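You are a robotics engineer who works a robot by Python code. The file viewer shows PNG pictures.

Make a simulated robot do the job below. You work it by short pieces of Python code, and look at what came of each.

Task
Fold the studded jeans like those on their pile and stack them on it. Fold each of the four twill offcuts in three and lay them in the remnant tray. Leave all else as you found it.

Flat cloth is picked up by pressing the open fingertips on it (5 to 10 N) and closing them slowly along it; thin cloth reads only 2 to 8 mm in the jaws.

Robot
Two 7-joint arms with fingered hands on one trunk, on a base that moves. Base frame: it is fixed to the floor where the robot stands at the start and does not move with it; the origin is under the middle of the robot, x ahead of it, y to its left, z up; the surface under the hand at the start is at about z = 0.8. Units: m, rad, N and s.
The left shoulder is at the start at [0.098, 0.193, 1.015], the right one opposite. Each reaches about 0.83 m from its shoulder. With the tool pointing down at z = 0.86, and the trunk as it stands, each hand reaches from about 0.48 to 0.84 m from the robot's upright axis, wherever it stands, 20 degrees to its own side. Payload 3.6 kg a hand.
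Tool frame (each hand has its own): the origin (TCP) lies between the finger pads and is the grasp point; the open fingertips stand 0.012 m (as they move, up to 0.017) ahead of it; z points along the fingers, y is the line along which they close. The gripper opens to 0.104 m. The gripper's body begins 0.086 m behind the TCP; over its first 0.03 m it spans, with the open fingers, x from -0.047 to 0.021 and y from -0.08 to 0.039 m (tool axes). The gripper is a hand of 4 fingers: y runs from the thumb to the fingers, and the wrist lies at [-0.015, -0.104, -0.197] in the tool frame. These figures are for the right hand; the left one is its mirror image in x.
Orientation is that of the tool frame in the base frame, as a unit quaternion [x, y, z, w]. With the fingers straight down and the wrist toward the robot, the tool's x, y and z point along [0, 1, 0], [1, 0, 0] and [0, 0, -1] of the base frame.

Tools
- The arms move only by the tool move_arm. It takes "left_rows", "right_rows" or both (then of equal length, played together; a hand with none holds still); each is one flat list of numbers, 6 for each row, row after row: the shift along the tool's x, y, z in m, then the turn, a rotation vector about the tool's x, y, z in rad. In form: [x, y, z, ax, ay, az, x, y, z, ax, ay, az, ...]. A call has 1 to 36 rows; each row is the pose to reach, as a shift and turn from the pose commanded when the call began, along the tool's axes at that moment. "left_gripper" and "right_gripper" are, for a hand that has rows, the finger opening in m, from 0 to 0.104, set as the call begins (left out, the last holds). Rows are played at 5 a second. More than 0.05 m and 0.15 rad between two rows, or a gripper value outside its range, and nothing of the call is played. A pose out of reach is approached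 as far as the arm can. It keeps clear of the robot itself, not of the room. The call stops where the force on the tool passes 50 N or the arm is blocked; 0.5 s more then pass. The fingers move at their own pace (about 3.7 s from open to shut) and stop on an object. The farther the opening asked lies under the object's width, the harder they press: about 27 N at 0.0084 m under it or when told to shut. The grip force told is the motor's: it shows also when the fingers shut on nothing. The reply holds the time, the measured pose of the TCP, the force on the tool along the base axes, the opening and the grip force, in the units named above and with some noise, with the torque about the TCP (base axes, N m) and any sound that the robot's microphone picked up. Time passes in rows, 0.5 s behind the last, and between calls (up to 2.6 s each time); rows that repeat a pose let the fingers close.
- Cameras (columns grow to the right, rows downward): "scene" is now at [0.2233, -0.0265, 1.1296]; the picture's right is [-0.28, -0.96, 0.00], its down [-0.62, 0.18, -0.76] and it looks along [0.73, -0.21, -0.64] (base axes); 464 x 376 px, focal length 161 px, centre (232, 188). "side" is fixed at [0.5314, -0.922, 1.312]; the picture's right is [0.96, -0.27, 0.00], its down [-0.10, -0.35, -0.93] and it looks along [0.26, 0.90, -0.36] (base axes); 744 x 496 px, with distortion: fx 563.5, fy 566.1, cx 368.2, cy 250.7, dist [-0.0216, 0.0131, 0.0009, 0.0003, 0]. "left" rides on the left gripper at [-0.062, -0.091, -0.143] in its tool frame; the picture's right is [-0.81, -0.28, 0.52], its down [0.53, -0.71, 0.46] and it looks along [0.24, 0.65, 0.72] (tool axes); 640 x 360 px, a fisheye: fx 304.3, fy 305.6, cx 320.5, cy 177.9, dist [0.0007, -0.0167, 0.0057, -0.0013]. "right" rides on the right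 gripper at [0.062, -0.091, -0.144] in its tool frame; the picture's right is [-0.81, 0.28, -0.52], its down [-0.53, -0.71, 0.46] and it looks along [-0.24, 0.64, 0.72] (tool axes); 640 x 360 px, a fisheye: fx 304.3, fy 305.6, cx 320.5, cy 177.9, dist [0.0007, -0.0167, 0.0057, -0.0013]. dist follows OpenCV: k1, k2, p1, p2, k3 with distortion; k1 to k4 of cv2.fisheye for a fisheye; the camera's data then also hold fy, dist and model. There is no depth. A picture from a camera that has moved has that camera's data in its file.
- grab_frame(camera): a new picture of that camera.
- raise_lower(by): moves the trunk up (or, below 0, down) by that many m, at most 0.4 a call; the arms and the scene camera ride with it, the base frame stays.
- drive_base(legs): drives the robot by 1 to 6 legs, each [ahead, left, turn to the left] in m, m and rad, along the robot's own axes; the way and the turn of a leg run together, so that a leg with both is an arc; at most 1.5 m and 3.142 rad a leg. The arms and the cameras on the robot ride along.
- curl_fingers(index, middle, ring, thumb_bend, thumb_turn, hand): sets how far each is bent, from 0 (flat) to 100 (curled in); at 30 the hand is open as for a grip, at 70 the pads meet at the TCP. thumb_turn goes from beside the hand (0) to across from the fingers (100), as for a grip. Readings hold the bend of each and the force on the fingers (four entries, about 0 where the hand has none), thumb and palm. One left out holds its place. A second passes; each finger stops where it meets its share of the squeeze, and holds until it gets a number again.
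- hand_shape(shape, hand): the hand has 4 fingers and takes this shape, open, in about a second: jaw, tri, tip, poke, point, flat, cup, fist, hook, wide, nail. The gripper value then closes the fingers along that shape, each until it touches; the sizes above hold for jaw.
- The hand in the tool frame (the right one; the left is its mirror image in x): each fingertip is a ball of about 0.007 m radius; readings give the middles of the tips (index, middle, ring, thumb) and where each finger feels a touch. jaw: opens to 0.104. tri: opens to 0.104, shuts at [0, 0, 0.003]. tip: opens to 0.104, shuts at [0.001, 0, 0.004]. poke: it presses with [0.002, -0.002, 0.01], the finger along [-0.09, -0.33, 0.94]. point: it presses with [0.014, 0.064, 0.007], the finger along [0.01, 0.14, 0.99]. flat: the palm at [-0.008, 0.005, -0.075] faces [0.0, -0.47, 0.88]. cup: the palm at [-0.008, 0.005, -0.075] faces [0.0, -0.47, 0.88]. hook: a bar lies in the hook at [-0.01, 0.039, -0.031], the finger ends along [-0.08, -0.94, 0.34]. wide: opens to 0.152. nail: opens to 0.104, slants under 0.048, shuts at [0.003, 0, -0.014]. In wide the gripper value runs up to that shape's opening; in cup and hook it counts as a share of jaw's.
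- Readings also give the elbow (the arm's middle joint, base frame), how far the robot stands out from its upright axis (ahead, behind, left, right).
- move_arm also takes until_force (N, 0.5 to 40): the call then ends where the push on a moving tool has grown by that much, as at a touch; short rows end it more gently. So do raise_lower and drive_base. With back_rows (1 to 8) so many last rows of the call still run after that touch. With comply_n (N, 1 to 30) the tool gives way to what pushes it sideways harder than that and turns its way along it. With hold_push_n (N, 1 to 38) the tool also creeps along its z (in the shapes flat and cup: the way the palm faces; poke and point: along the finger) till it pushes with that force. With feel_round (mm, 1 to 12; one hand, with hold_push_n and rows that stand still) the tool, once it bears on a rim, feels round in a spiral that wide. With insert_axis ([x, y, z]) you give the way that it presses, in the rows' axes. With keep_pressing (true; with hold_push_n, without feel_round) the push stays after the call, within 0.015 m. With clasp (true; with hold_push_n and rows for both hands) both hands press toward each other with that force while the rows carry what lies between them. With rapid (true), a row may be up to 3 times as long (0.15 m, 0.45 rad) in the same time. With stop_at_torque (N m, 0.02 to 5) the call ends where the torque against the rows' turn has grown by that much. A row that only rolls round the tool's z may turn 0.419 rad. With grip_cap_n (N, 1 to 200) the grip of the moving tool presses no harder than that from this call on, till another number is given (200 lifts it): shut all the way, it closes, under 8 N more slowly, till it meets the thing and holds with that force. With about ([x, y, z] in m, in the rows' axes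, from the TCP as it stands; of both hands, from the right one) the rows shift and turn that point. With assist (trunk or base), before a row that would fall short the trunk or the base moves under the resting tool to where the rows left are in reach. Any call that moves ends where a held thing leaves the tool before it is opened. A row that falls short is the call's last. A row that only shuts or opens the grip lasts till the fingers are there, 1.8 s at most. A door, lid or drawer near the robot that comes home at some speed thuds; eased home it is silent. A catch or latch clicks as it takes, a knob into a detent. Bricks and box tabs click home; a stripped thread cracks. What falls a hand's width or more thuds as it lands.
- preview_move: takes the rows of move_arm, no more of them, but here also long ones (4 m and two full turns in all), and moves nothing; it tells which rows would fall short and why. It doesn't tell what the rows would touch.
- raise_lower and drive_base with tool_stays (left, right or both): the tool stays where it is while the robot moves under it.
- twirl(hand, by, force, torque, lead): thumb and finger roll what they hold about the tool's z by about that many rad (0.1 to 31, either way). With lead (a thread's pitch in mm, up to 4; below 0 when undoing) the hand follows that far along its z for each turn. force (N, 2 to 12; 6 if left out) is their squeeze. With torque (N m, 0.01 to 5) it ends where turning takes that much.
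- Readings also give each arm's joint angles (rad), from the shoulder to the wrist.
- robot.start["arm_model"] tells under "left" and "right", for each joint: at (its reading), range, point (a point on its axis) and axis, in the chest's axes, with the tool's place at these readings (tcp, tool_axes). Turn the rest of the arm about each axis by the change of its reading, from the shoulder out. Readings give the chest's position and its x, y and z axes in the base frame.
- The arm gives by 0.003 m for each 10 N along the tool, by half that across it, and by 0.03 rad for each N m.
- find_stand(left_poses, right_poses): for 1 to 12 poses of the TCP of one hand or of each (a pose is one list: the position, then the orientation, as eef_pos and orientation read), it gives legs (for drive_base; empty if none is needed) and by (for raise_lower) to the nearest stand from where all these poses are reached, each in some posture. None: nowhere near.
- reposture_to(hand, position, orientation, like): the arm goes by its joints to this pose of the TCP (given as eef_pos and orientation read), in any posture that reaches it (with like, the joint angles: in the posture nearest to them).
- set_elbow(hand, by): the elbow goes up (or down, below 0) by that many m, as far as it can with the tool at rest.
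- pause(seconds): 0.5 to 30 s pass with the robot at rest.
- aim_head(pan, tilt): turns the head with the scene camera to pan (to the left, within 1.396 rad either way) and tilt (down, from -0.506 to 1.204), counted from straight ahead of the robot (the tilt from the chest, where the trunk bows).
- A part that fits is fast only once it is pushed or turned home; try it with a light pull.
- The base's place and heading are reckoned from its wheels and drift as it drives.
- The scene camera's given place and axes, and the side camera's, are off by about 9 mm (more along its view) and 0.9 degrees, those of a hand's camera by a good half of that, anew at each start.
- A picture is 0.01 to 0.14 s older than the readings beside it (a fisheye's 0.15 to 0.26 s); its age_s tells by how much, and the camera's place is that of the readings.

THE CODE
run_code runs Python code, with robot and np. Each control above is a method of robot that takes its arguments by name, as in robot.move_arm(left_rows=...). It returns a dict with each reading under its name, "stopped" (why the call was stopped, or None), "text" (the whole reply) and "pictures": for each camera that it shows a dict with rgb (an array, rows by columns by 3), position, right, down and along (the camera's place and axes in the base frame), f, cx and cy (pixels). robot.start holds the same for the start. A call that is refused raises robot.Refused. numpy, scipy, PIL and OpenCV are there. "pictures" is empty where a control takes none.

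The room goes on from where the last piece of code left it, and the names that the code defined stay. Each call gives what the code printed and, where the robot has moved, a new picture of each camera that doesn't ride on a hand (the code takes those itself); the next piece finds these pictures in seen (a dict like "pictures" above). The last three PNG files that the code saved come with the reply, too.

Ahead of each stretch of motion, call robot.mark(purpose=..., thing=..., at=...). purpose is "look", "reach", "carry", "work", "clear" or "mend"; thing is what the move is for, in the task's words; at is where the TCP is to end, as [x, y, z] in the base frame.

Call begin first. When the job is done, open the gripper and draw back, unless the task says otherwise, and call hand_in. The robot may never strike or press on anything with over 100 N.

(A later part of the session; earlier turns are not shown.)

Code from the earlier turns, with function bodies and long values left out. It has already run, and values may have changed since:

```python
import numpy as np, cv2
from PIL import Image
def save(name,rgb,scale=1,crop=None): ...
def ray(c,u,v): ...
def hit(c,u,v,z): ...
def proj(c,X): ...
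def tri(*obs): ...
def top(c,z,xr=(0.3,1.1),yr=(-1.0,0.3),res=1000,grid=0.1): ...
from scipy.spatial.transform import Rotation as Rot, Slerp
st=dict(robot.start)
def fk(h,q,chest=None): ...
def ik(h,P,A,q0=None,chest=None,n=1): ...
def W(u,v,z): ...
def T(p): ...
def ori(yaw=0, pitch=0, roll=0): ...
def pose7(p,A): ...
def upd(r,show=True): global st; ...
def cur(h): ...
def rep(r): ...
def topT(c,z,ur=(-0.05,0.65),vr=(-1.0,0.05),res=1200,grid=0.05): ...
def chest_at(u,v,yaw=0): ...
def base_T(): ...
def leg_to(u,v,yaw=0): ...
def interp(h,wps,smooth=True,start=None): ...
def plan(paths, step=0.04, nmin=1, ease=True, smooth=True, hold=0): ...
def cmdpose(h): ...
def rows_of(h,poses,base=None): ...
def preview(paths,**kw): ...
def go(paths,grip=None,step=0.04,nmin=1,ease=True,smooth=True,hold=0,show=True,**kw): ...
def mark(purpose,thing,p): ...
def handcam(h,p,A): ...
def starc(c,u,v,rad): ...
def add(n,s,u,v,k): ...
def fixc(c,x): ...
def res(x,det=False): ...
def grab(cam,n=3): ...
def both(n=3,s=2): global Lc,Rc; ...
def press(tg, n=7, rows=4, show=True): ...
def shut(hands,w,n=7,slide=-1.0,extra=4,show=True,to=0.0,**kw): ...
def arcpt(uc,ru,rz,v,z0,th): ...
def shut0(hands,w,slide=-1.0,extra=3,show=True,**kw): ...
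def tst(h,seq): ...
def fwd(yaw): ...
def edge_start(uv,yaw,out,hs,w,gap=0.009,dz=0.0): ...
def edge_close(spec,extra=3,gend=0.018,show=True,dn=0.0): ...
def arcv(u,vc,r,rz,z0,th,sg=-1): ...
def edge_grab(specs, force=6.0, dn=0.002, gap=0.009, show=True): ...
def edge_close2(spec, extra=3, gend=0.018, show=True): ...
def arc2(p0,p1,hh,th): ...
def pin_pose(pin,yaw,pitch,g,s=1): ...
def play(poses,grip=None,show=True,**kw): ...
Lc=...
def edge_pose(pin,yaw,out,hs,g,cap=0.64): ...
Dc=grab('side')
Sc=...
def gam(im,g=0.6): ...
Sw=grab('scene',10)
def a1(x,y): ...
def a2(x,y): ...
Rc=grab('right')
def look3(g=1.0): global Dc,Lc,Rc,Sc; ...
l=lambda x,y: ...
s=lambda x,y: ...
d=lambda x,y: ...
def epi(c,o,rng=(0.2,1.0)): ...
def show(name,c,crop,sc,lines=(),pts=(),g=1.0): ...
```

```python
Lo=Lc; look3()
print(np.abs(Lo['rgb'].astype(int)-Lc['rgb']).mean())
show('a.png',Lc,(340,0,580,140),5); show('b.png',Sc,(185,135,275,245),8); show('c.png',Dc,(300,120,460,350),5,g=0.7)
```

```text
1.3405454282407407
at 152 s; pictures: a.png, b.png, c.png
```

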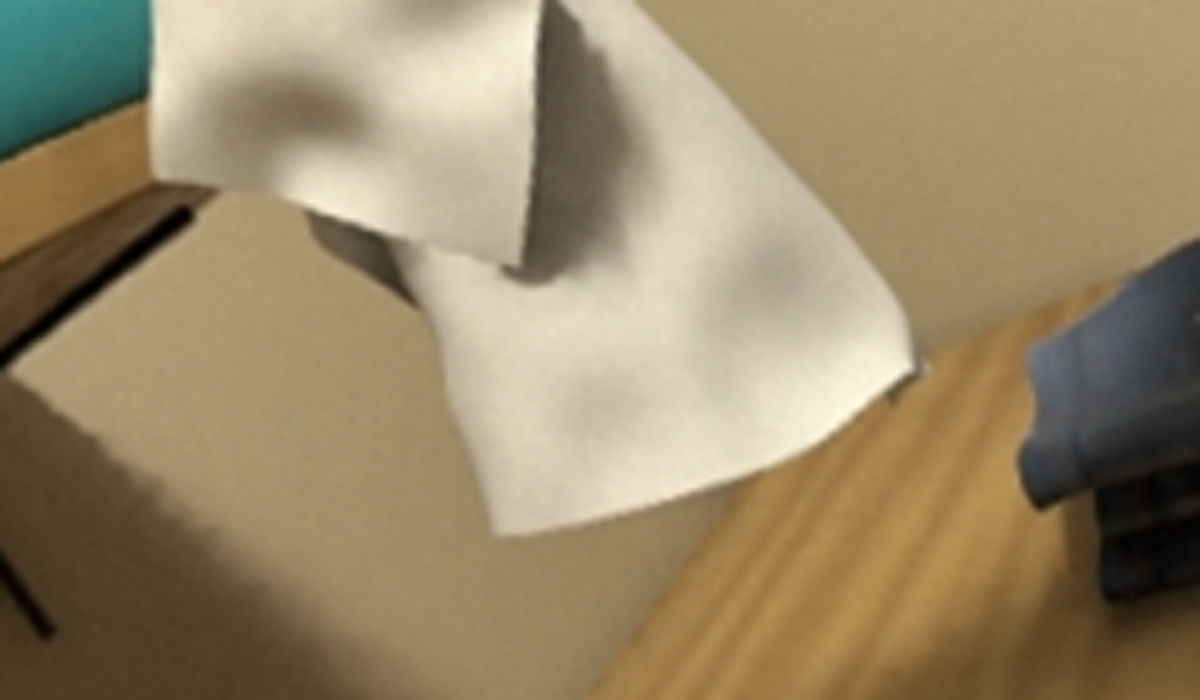

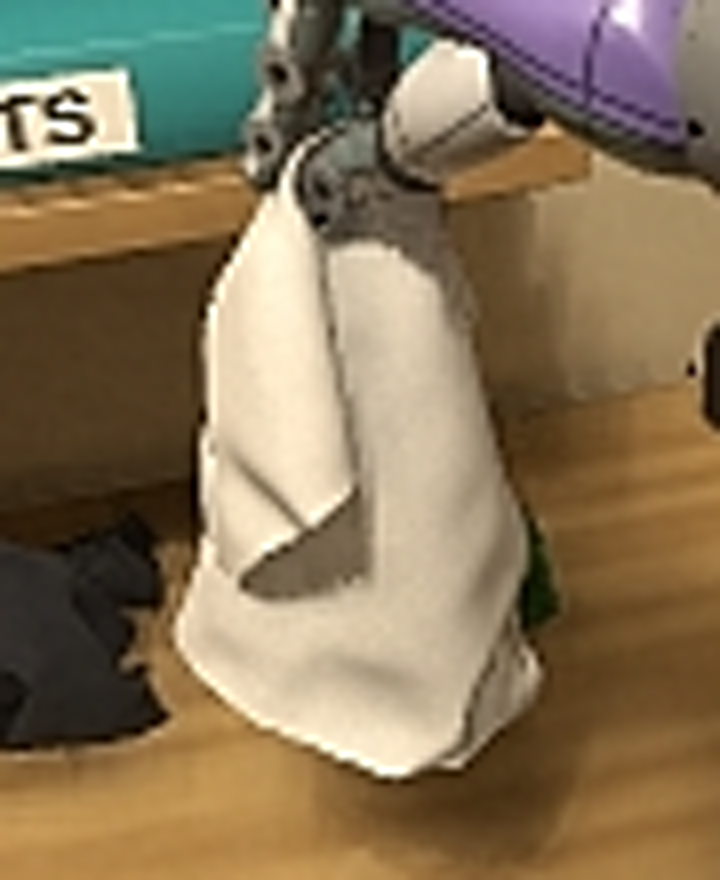

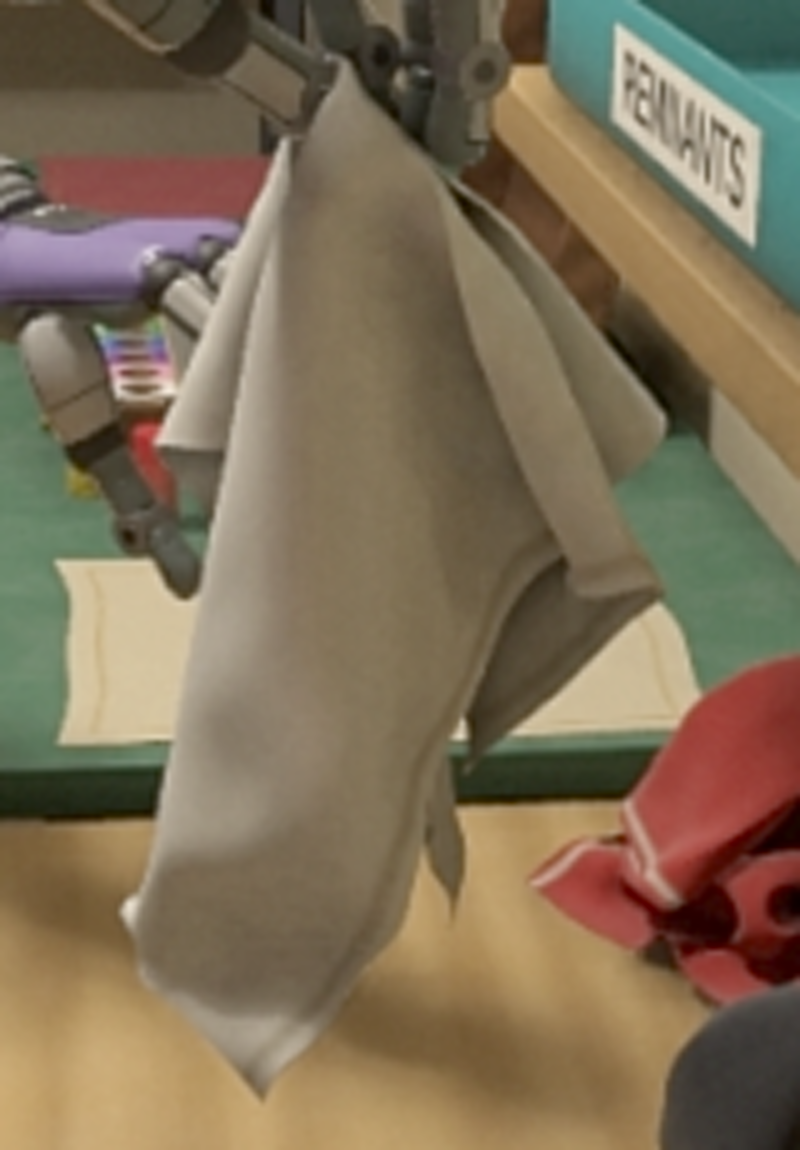

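```python
def ori2(h,yaw,elev=0,roll=0):
    z=fwd(yaw)*np.cos(np.radians(elev))+np.array([0,0,np.sin(np.radians(elev))])
    y=fwd(yaw+(90 if h=='left' else -90)); x=np.cross(y,z); A=np.array([x,y,z]).T
    # roll>0 turns the finger side upward
    return A@Rot.from_euler('z',np.radians(roll)*(1 if h=='left' else -1)).as_matrix()
print(ori2('left',-90,0,30)[:,1].round(2),ori2('right',90,0,30)[:,1].round(2))
for p in [(0.28,-0.40,1.0),(0.28,-0.36,1.08)]:
  for y,e,ro in[(-90,0,0),(-70,0,0),(-50,0,0),(-70,25,0),(-70,-25,0),(-70,0,30),(-110,0,0)]:
    r=robot.preview_move(left_rows=rows_of('left',plan({'left':[(W(*p),ori2('left',y,e,ro))]})['left'])); print(p,y,e,ro,r['text'].split('\n')[0][:170])
```

```text
[ 0.85 -0.14  0.5 ] [ 0.85 -0.14  0.5 ]
(0.28, -0.4, 1.0) -90 0 0 every row is in reach
(0.28, -0.4, 1.0) -70 0 0 every row is in reach
(0.28, -0.4, 1.0) -50 0 0 every row is in reach
(0.28, -0.4, 1.0) -70 25 0 every row is in reach
(0.28, -0.4, 1.0) -70 -25 0 every row is in reach
(0.28, -0.4, 1.0) -70 0 30 every row is in reach
(0.28, -0.4, 1.0) -110 0 0 every row is in reach
(0.28, -0.36, 1.08) -90 0 0 every row is in reach
(0.28, -0.36, 1.08) -70 0 0 every row is in reach
(0.28, -0.36, 1.08) -50 0 0 every row is in reach
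(0.28, -0.36, 1.08) -70 25 0 every row is in reach
(0.28, -0.36, 1.08) -70 -25 0 every row is in reach
(0.28, -0.36, 1.08) -70 0 30 every row is in reach
(0.28, -0.36, 1.08) -110 0 0 every row is in reach
at 155 s; pictures: scene, side
```

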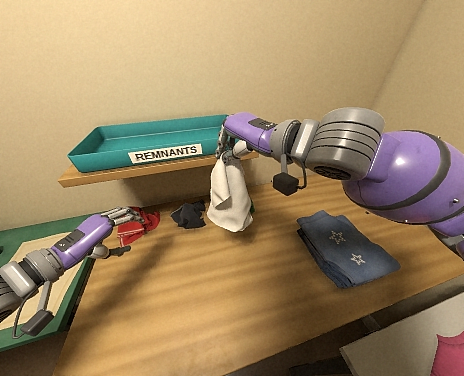

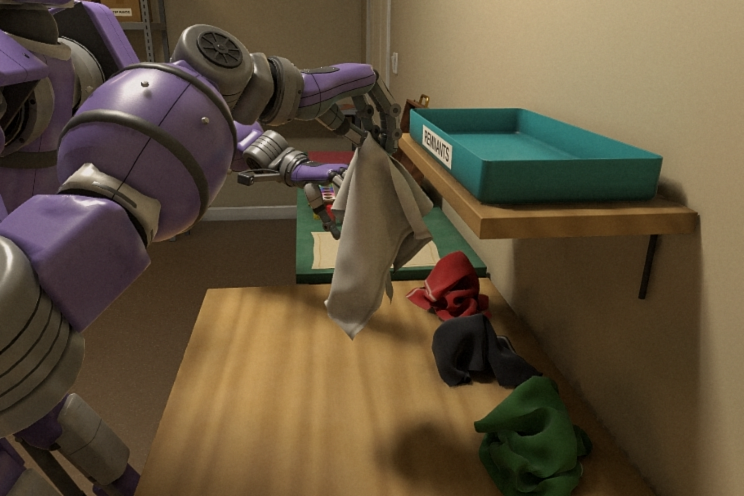

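```python
pth={'right':[(W(0.29,-0.44,1.19),ori(100,40))],'left':[(W(0.255,-0.335,1.035),ori2('left',-92,20,-15))]}
pv=preview(pth)
if 'every row' in pv['text']:
    mark('reach','white twill offcut',pth['left'][-1][0])
    r=go(pth,grip={'left':0.05})
```

```text
17 rows: every row is in reach
left fingertips at the last pose, as now bent (base frame): [[0.733, -0.152, 1.033], [0.728, -0.157, 1.017], [0.723, -0.159, 1.001], [0.662, -0.133, 1.046]]
right fingertips at the last pose, as now bent (base frame): [[0.708, -0.244, 1.189], [0.725, -0.243, 1.189], [0.743, -0.249, 1.19], [0.715, -0.252, 1.181]]
t 161.2 stopped: None
  left uvz [ 0.256 -0.336  1.035] F [-4.3, 4.2, 4.7] w 0.0496 g 0.0 q [1.36, 0.99, -1.82, 1.92, 1.23, 0.66, 1.76] elb [0.03 0.07 1.14]
  right uvz [ 0.291 -0.441  1.19 ] F [0.3, -0.8, -0.9] w 0.0 g 26.9 q [1.41, 0.7, -0.66, 1.53, 2.3, -1.38, -0.99] elb [ 0.1  -0.75  1.15]
   ["left joints allow a turn about the tool's z of: [2.443, -0.873]", "right joints allow a turn about the tool's z of: [4.363, -1.92]"]
  err right [ 0.0005 -0.0008  0.0005] 0.004
  err left [ 0.0006 -0.0011  0.0003] 0.006
at 161 s; pictures: scene, side
```

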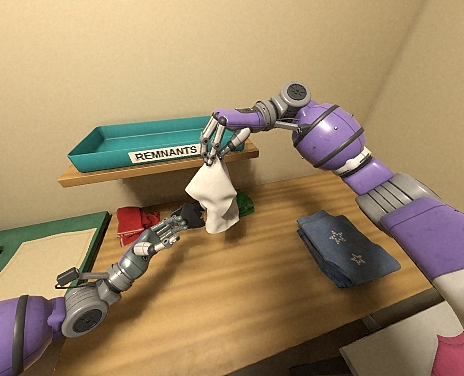

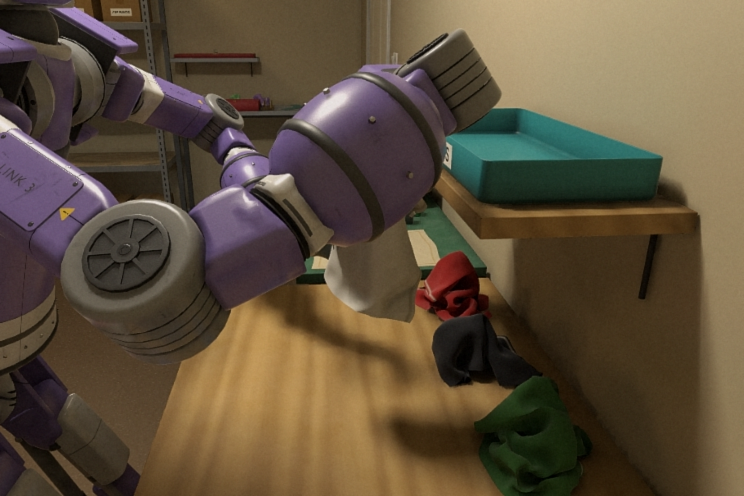

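```python
def look3():
    global Lc,Rc,Sc,Dc
    Lc=grab('left',1); Sc=grab('scene',2); Dc=grab('side',1); Rc=grab('right',1)
def cropat(c,p,hw,hh):
    u,v=proj(c,p); H,Wd=c['rgb'].shape[:2]; x0=int(np.clip(u-hw,0,Wd-2*hw)); y0=int(np.clip(v-hh,0,H-2*hh)); return (x0,y0,x0+2*hw,y0+2*hh)
CR={}
def views(p,hand='left',g=1.0,pts=()):
    # three enlarged crops about p; l(), s(), d() take points in these crops
    H=Lc if hand=='left' else Rc
    for k,c,hw,hh,sc,n in(('l',H,160,120,3.5,'a.png'),('s',Sc,60,60,8,'b.png'),('d',Dc,100,130,4,'c.png')):
        cr=cropat(c,p,hw,hh); CR[k]=(c,cr,sc); show(n,c,cr,sc,pts=pts,g=g*(0.7 if k=='d' else 1))
def _o(k,x,y): c,cr,sc=CR[k]; return (c,cr[0]+(x+0.5)/sc-0.5,cr[1]+(y+0.5)/sc-0.5)
l=lambda x,y:_o('l',x,y); s=lambda x,y:_o('s',x,y); d=lambda x,y:_o('d',x,y)
def T3(n,*o):
    X,e=tri(*o); print(n,T(X).round(3),e); return X
look3(); views(W(0.26,-0.43,1.06))
```

```text
at 163 s; pictures: a.png, b.png, c.png
```

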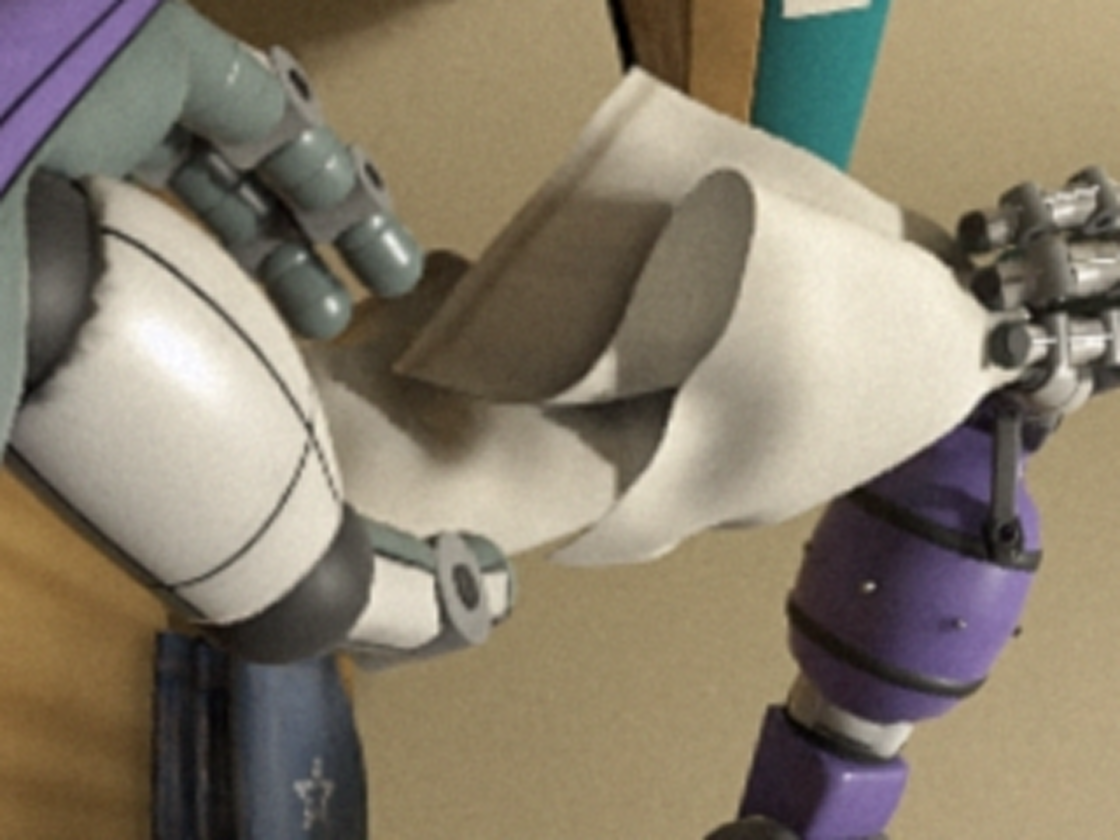

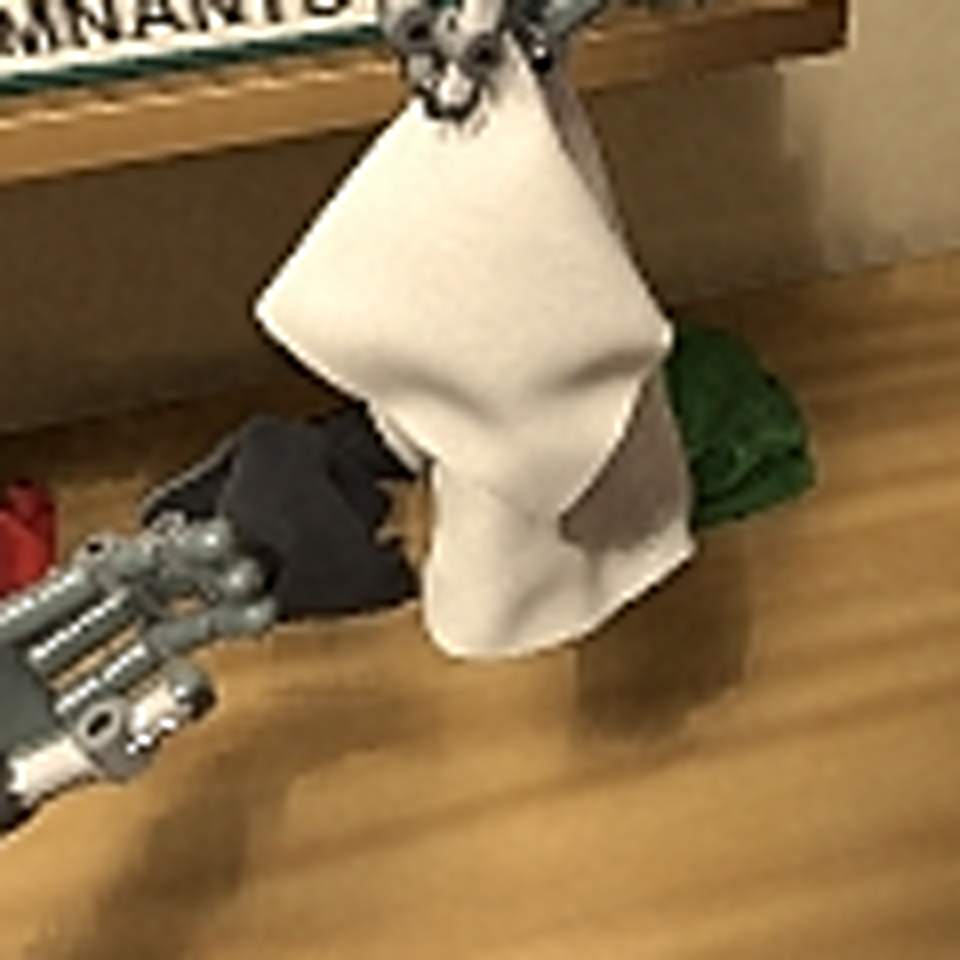

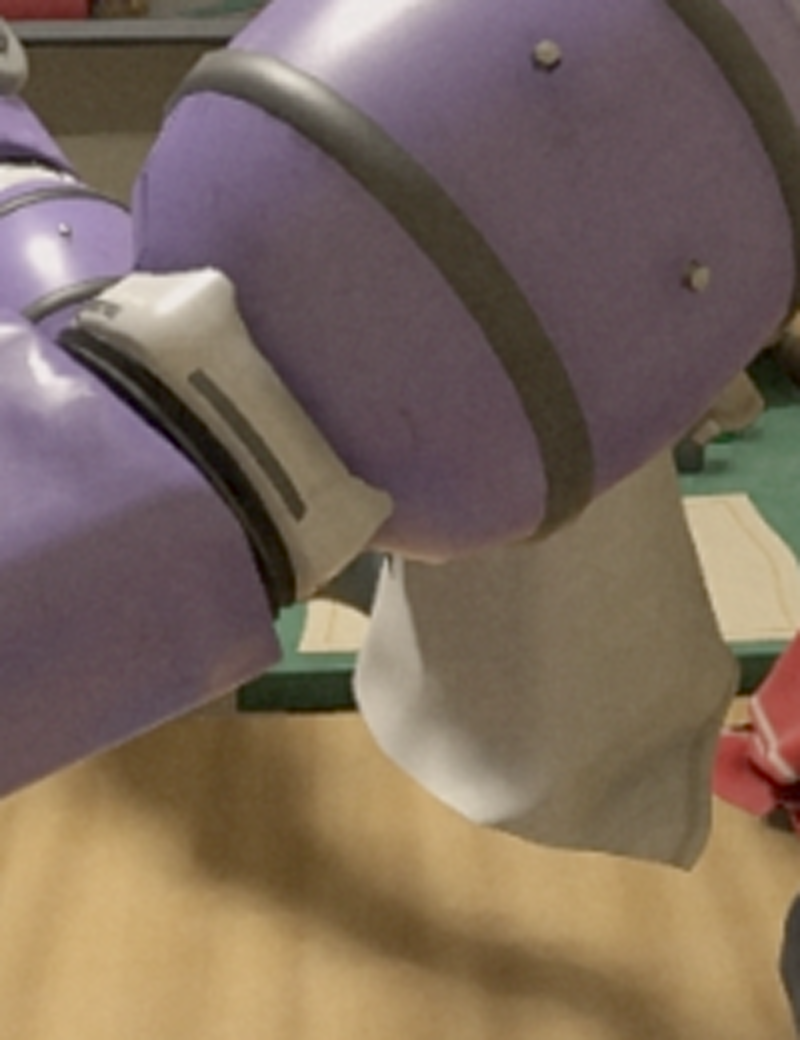

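```python
import inspect
print(T3('C3', l(552,560), s(560,520)))
views(W(0.25,-0.44,1.08))
```

```text
C3 [ 0.248 -0.449  1.054] [0.001, 0.001]
[ 0.672  -0.2507  1.054 ]
at 163 s; pictures: a.png, b.png, c.png
```

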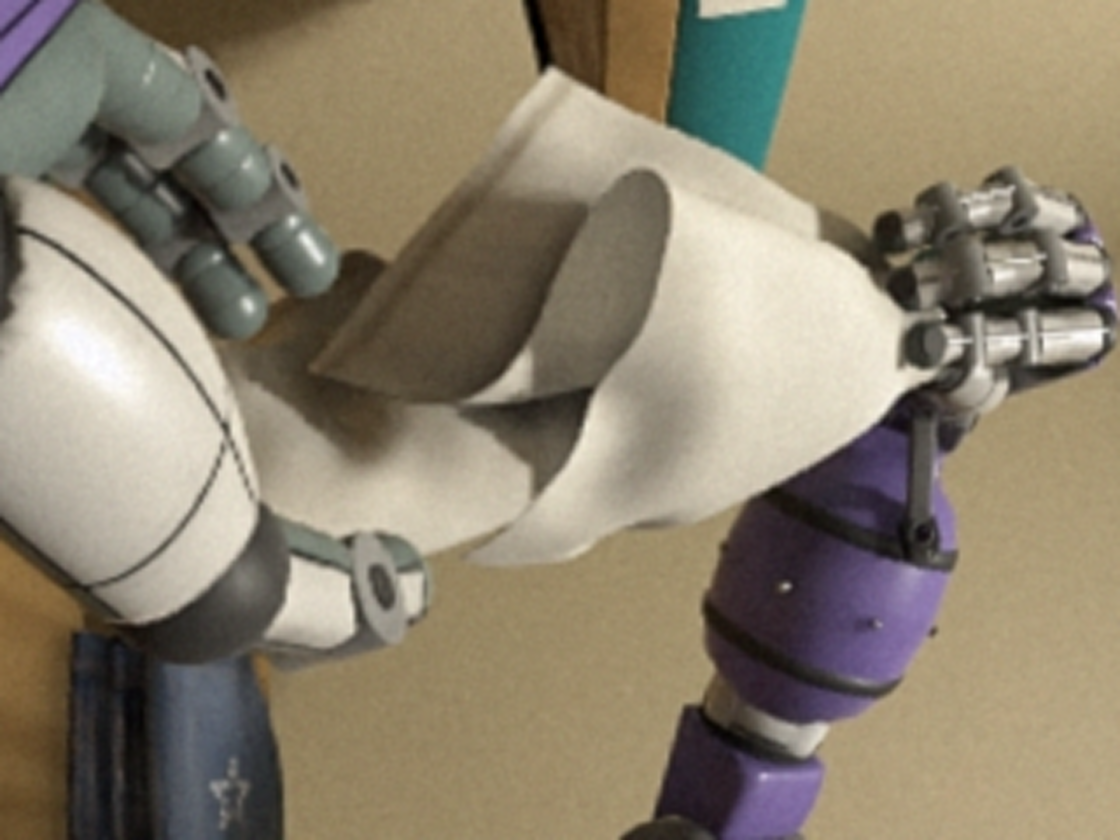

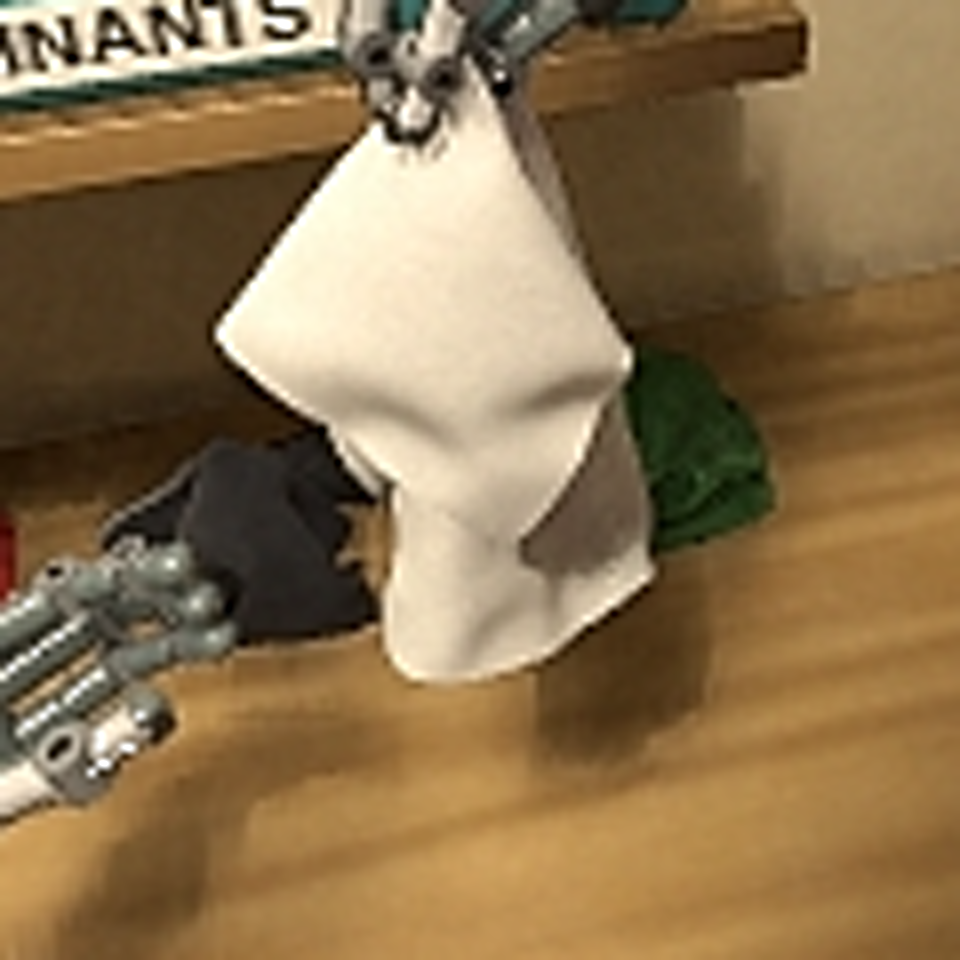

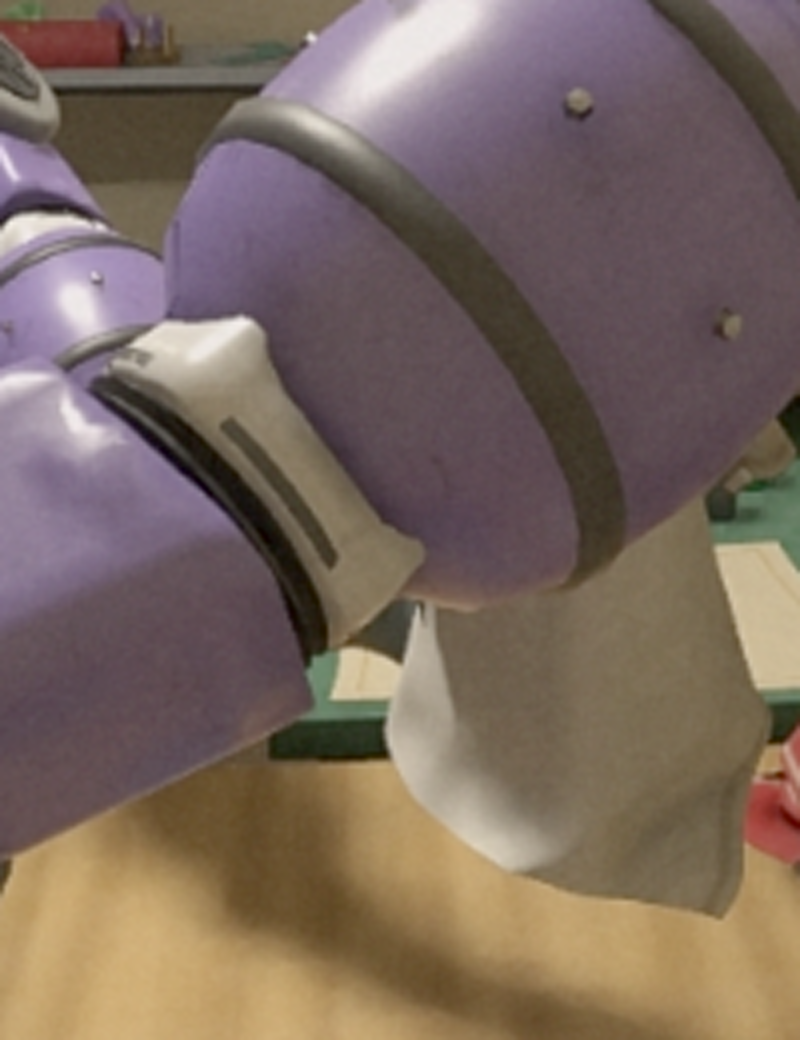

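```python
C3=T3('C3', l(468,560), s(522,542))
L1=T3('loop', l(650,172), s(218,338))
try:
    T3('C4?', l(310,372), s(385,492))
    T3('C4?', l(310,372), s(335,435))
    T3('rightloop', l(592,548), s(632,355))
except Exception as e: print(e)
p,A=cur('left'); print(T(p), st['left_fingertips'])
for h in ['left','right']:
    print(h,[T(np.array(x)).round(3) for x in st[h+'_fingertips']])
```

```text
C3 [ 0.248 -0.449  1.054] [0.0008, 0.0008]
loop [ 0.309 -0.37   1.107] [0.0012, 0.0012]
C4? [ 0.298 -0.414  1.026] [0.006, 0.006]
C4? [ 0.302 -0.402  1.037] [0.0182, 0.0182]
rightloop [ 0.262 -0.493  1.097] [0.0087, 0.0087]
[ 0.25555344 -0.33608161  1.0353    ] [[-0.0058, 0.0314, 0.0036], [0.0107, 0.0314, 0.004], [0.028, 0.0332, 0.0015], [-0.0002, -0.0326, 0.0026]]
left [array([-0.467, -0.28 ,  0.004]), array([-0.451, -0.277,  0.004]), array([-0.434, -0.272,  0.002]), array([-0.451, -0.342,  0.003])]
right [array([-0.449, -0.305,  0.004]), array([-0.466, -0.308,  0.005]), array([-0.483, -0.314,  0.   ]), array([-0.455, -0.317,  0.005])]
at 163 s; pictures: none, as the robot has not moved
```

```python
T3('edge',l(585,425),s(375,465))
A=ori2('left',-92,27,-15)
tg=W(0.248,-0.445,1.072)
mark('reach','white twill offcut, corner',tg)
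path={'left':[(W(0.247,-0.40,1.052),A),(tg,A)]}
pv=preview(path,step=0.02)
if 'every row' in pv['text']:
    go(path,grip={'left':0.034},step=0.02,hold=1)
    look3(); views(W(0.25,-0.44,1.08))
```

```text
edge [ 0.266 -0.409  1.085] [0.0029, 0.0029]
7 rows: every row is in reach
left fingertips at the last pose, as now bent (base frame): [[0.704, -0.257, 1.072], [0.698, -0.264, 1.057], [0.694, -0.268, 1.041], [0.642, -0.239, 1.081]]
t 165.3 stopped: None
  left uvz [ 0.248 -0.445  1.072] F [-4.7, 4.6, 5.2] w 0.0333 g 0.0 q [1.25, 0.7, -1.66, 1.96, 1.58, 0.63, 1.37] elb [0.07 0.   1.09]
  right uvz [ 0.291 -0.441  1.19 ] F [0.2, -0.9, -0.4] w 0.0 g 26.5 q [1.42, 0.7, -0.66, 1.52, 2.3, -1.39, -0.99] elb [ 0.11 -0.75  1.15]
   ["left joints allow a turn about the tool's z of: [6.283, -0.524]"]
  err left [ 0.     -0.      0.0002] 0.007
at 166 s; pictures: scene, side, a.png, b.png, c.png
```

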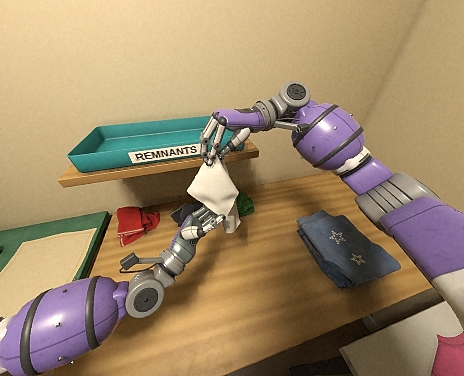

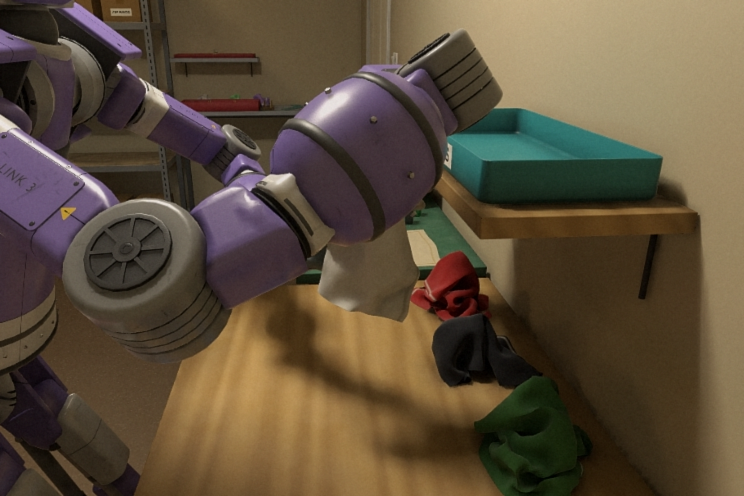

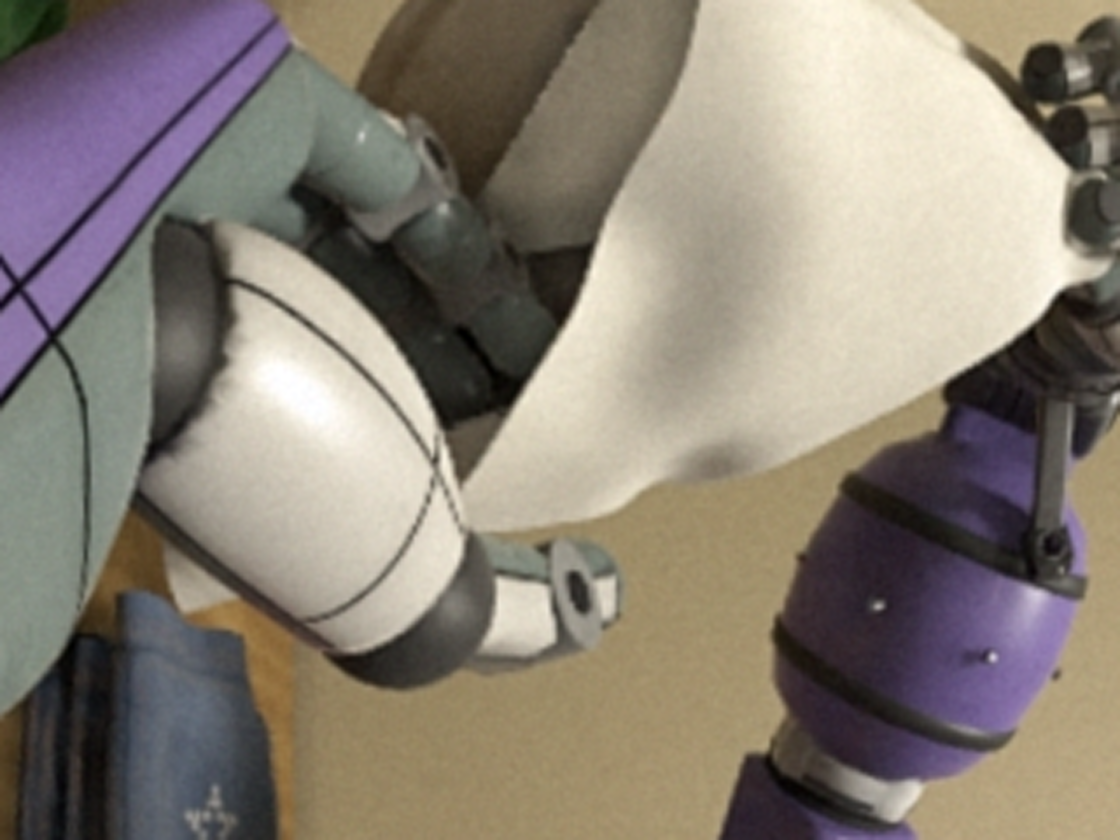

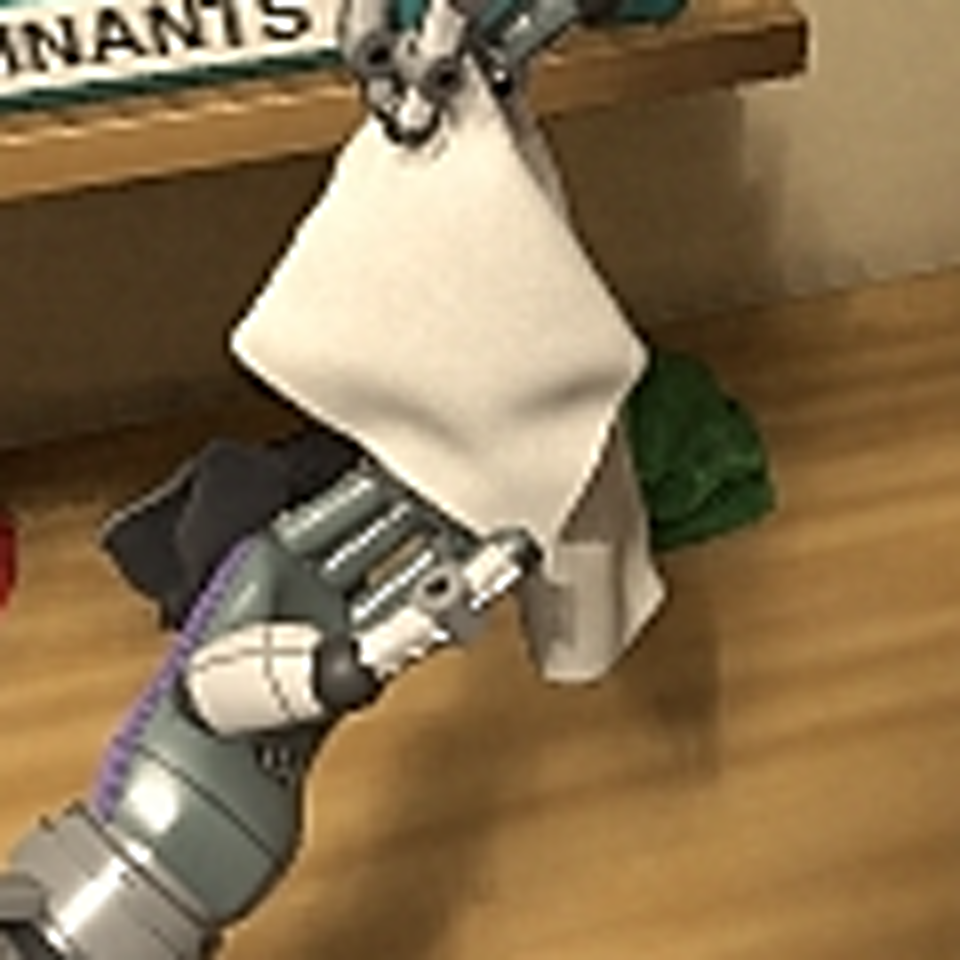

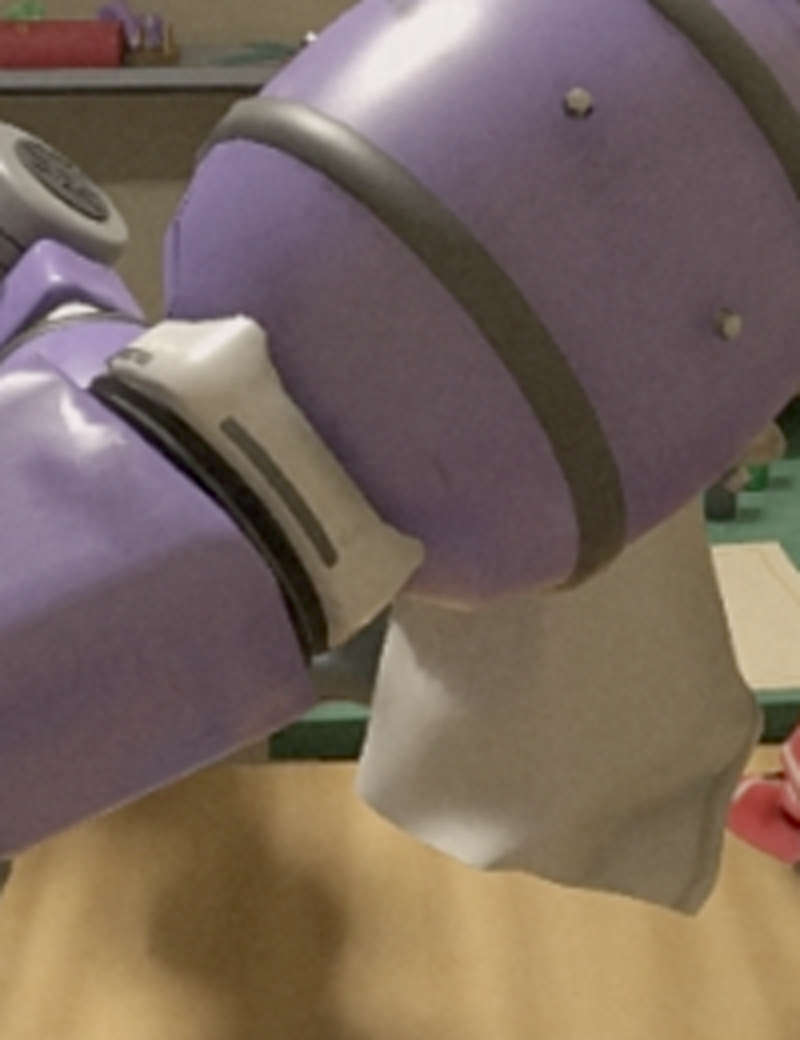

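```python
def tipsW(h):
    p,A=cur(h); return [p+A@np.array(x) for x in st[h+'_fingertips']]
def shutpt(h):
    p,A=cur(h); return p+A@np.array([0,0,0.0035])
look3()
p,A=cur('left')
views(W(0.25,-0.44,1.08),pts=[shutpt('left'),p+A@np.array([-0.006,0,.004]),p+A@np.array([0.011,0,.004])])
```

```text
at 168 s; pictures: a.png, b.png, c.png
```

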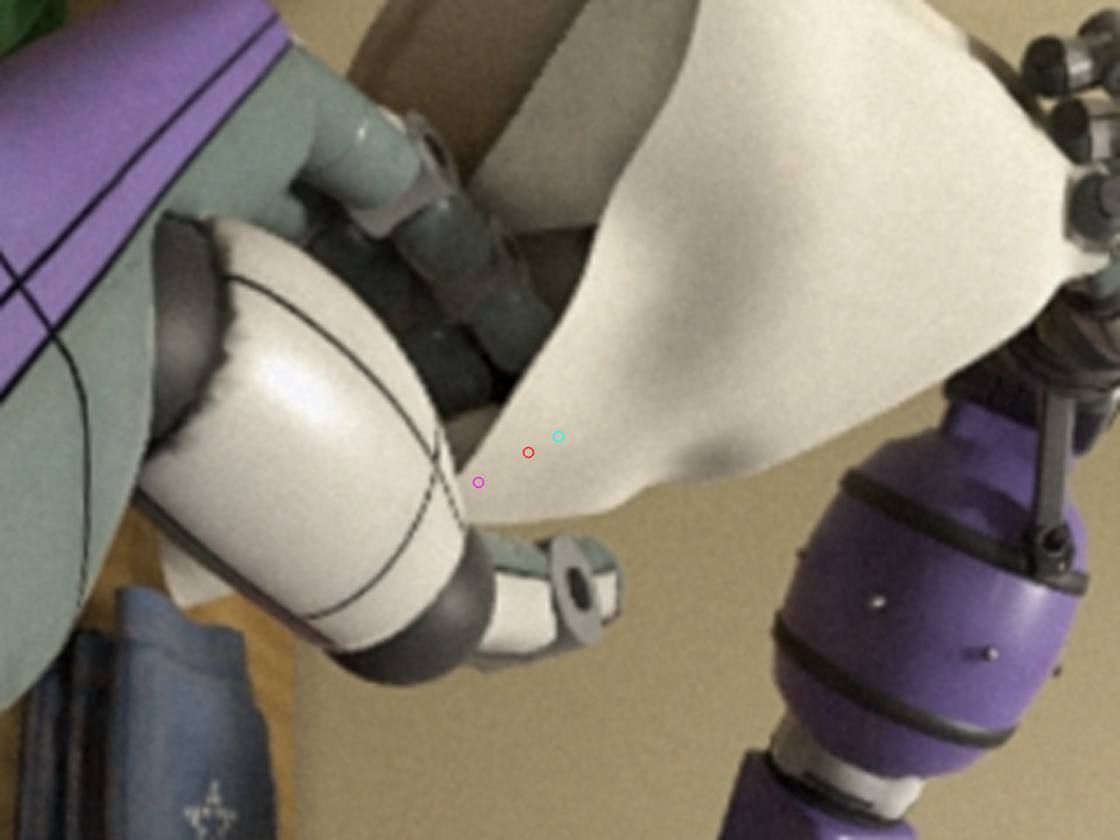

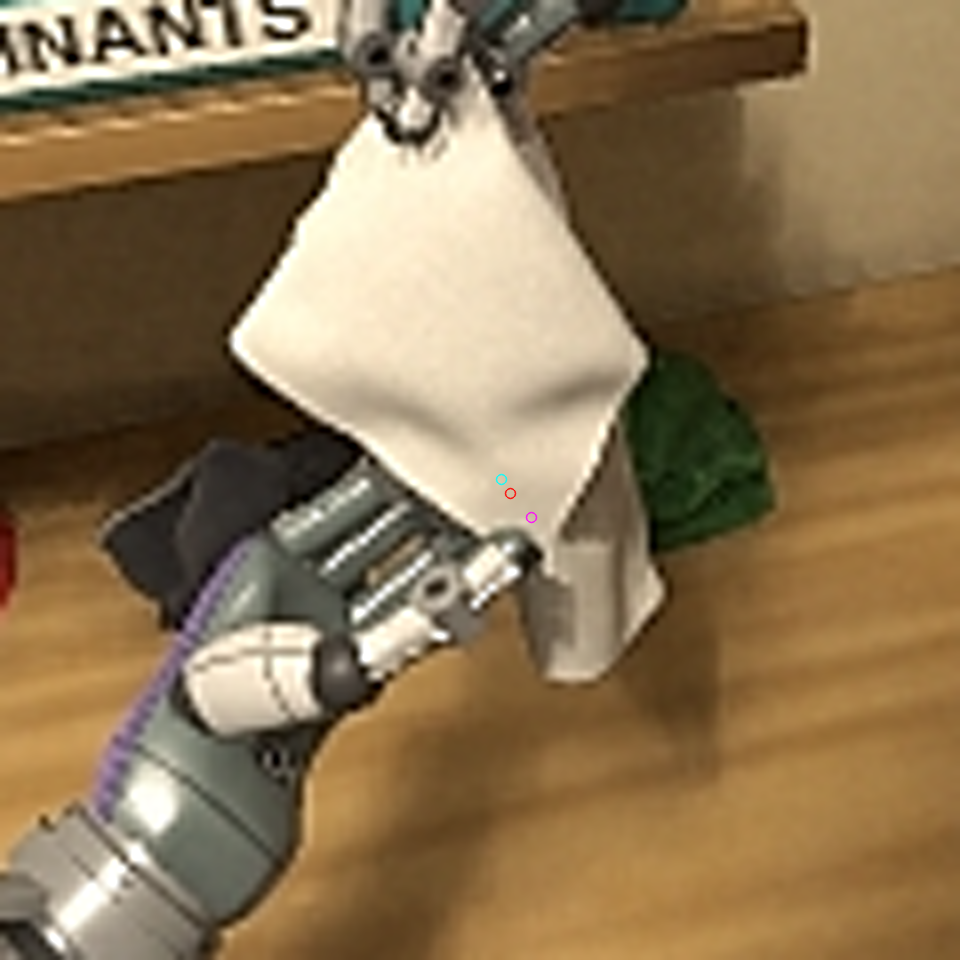

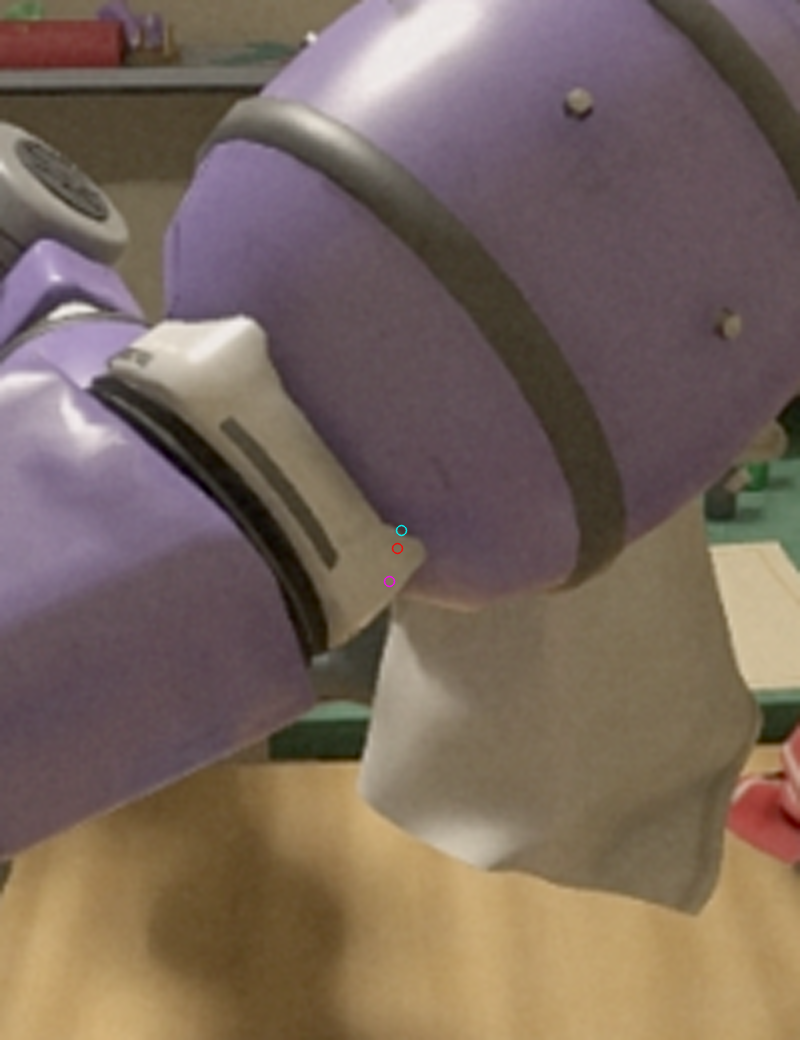

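```python
mark('reach','white twill offcut, corner',cur('left')[0])
upd(robot.move_arm(left_rows=[0.]*18,left_gripper=0.0))
print(st['left_fingertips'],st['left_finger forces'])
AL=ori(-15,45); AR=cur('right')[1]
p1={'left':[(W(0.255,-0.375,1.125),ori2('left',-80,-15,0)),(W(0.265,-0.335,1.23),AL)],
    'right':[(W(0.285,-0.455,1.19),AR),(W(0.275,-0.445,1.19),ori(90,50))]}
pv=preview(p1,step=0.03)
print(Rot.from_matrix(cur('left')[1].T@AL).magnitude())
look3(); views(W(0.25,-0.44,1.08))
```

```text
t 170.9 stopped: None
  left uvz [ 0.248 -0.445  1.072] F [-4.7, 4.6, 5.2] w 0.0 g 26.7 q [1.25, 0.7, -1.66, 1.96, 1.58, 0.63, 1.37] elb [0.07 0.   1.09]
  right uvz [ 0.291 -0.441  1.19 ] F [0.1, -0.9, -0.5] w 0.0 g 26.9 q [1.42, 0.7, -0.66, 1.52, 2.3, -1.39, -0.99] elb [ 0.11 -0.75  1.15]
   ['left_mean force: [-4.76, 4.59, 5.28]', 'right_mean force: [0.15, -0.89, -0.53]', "left joints allow a turn about the tool's z of: [6.283, -0.524]"]
[[-0.0061, 0.0027, 0.0044], [0.012, 0.0024, 0.0071], [0.0278, -0.0004, 0.0003], [-0.0003, -0.0102, 0.0042]] [0.1, 0.0, 0.0, 0.1, 0.1, 0.1]
25 rows: left hand would fall short: row 13, 14, 15, 16, 17, 18, 19, 20, 21, 22, 23, 24, 25 (row 13: joint 3, 4, 5 at its end (1 is at the shoulder); short by 0.004 m and 0.035 rad; the last pose is in reach with the trunk moved by -0.1 m; with assist the robot looks for a place from which the rows are in reach)
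left fingertips at the last pose, as now bent (base frame): [[0.709, -0.149, 1.23], [0.716, -0.134, 1.228], [0.718, -0.116, 1.231], [0.703, -0.141, 1.221]]
right fingertips at the last pose, as now bent (base frame): [[0.693, -0.245, 1.189], [0.71, -0.247, 1.189], [0.727, -0.256, 1.19], [0.7, -0.253, 1.18]]
2.1857306075861915
at 171 s; pictures: scene, side, a.png, b.png, c.png
```

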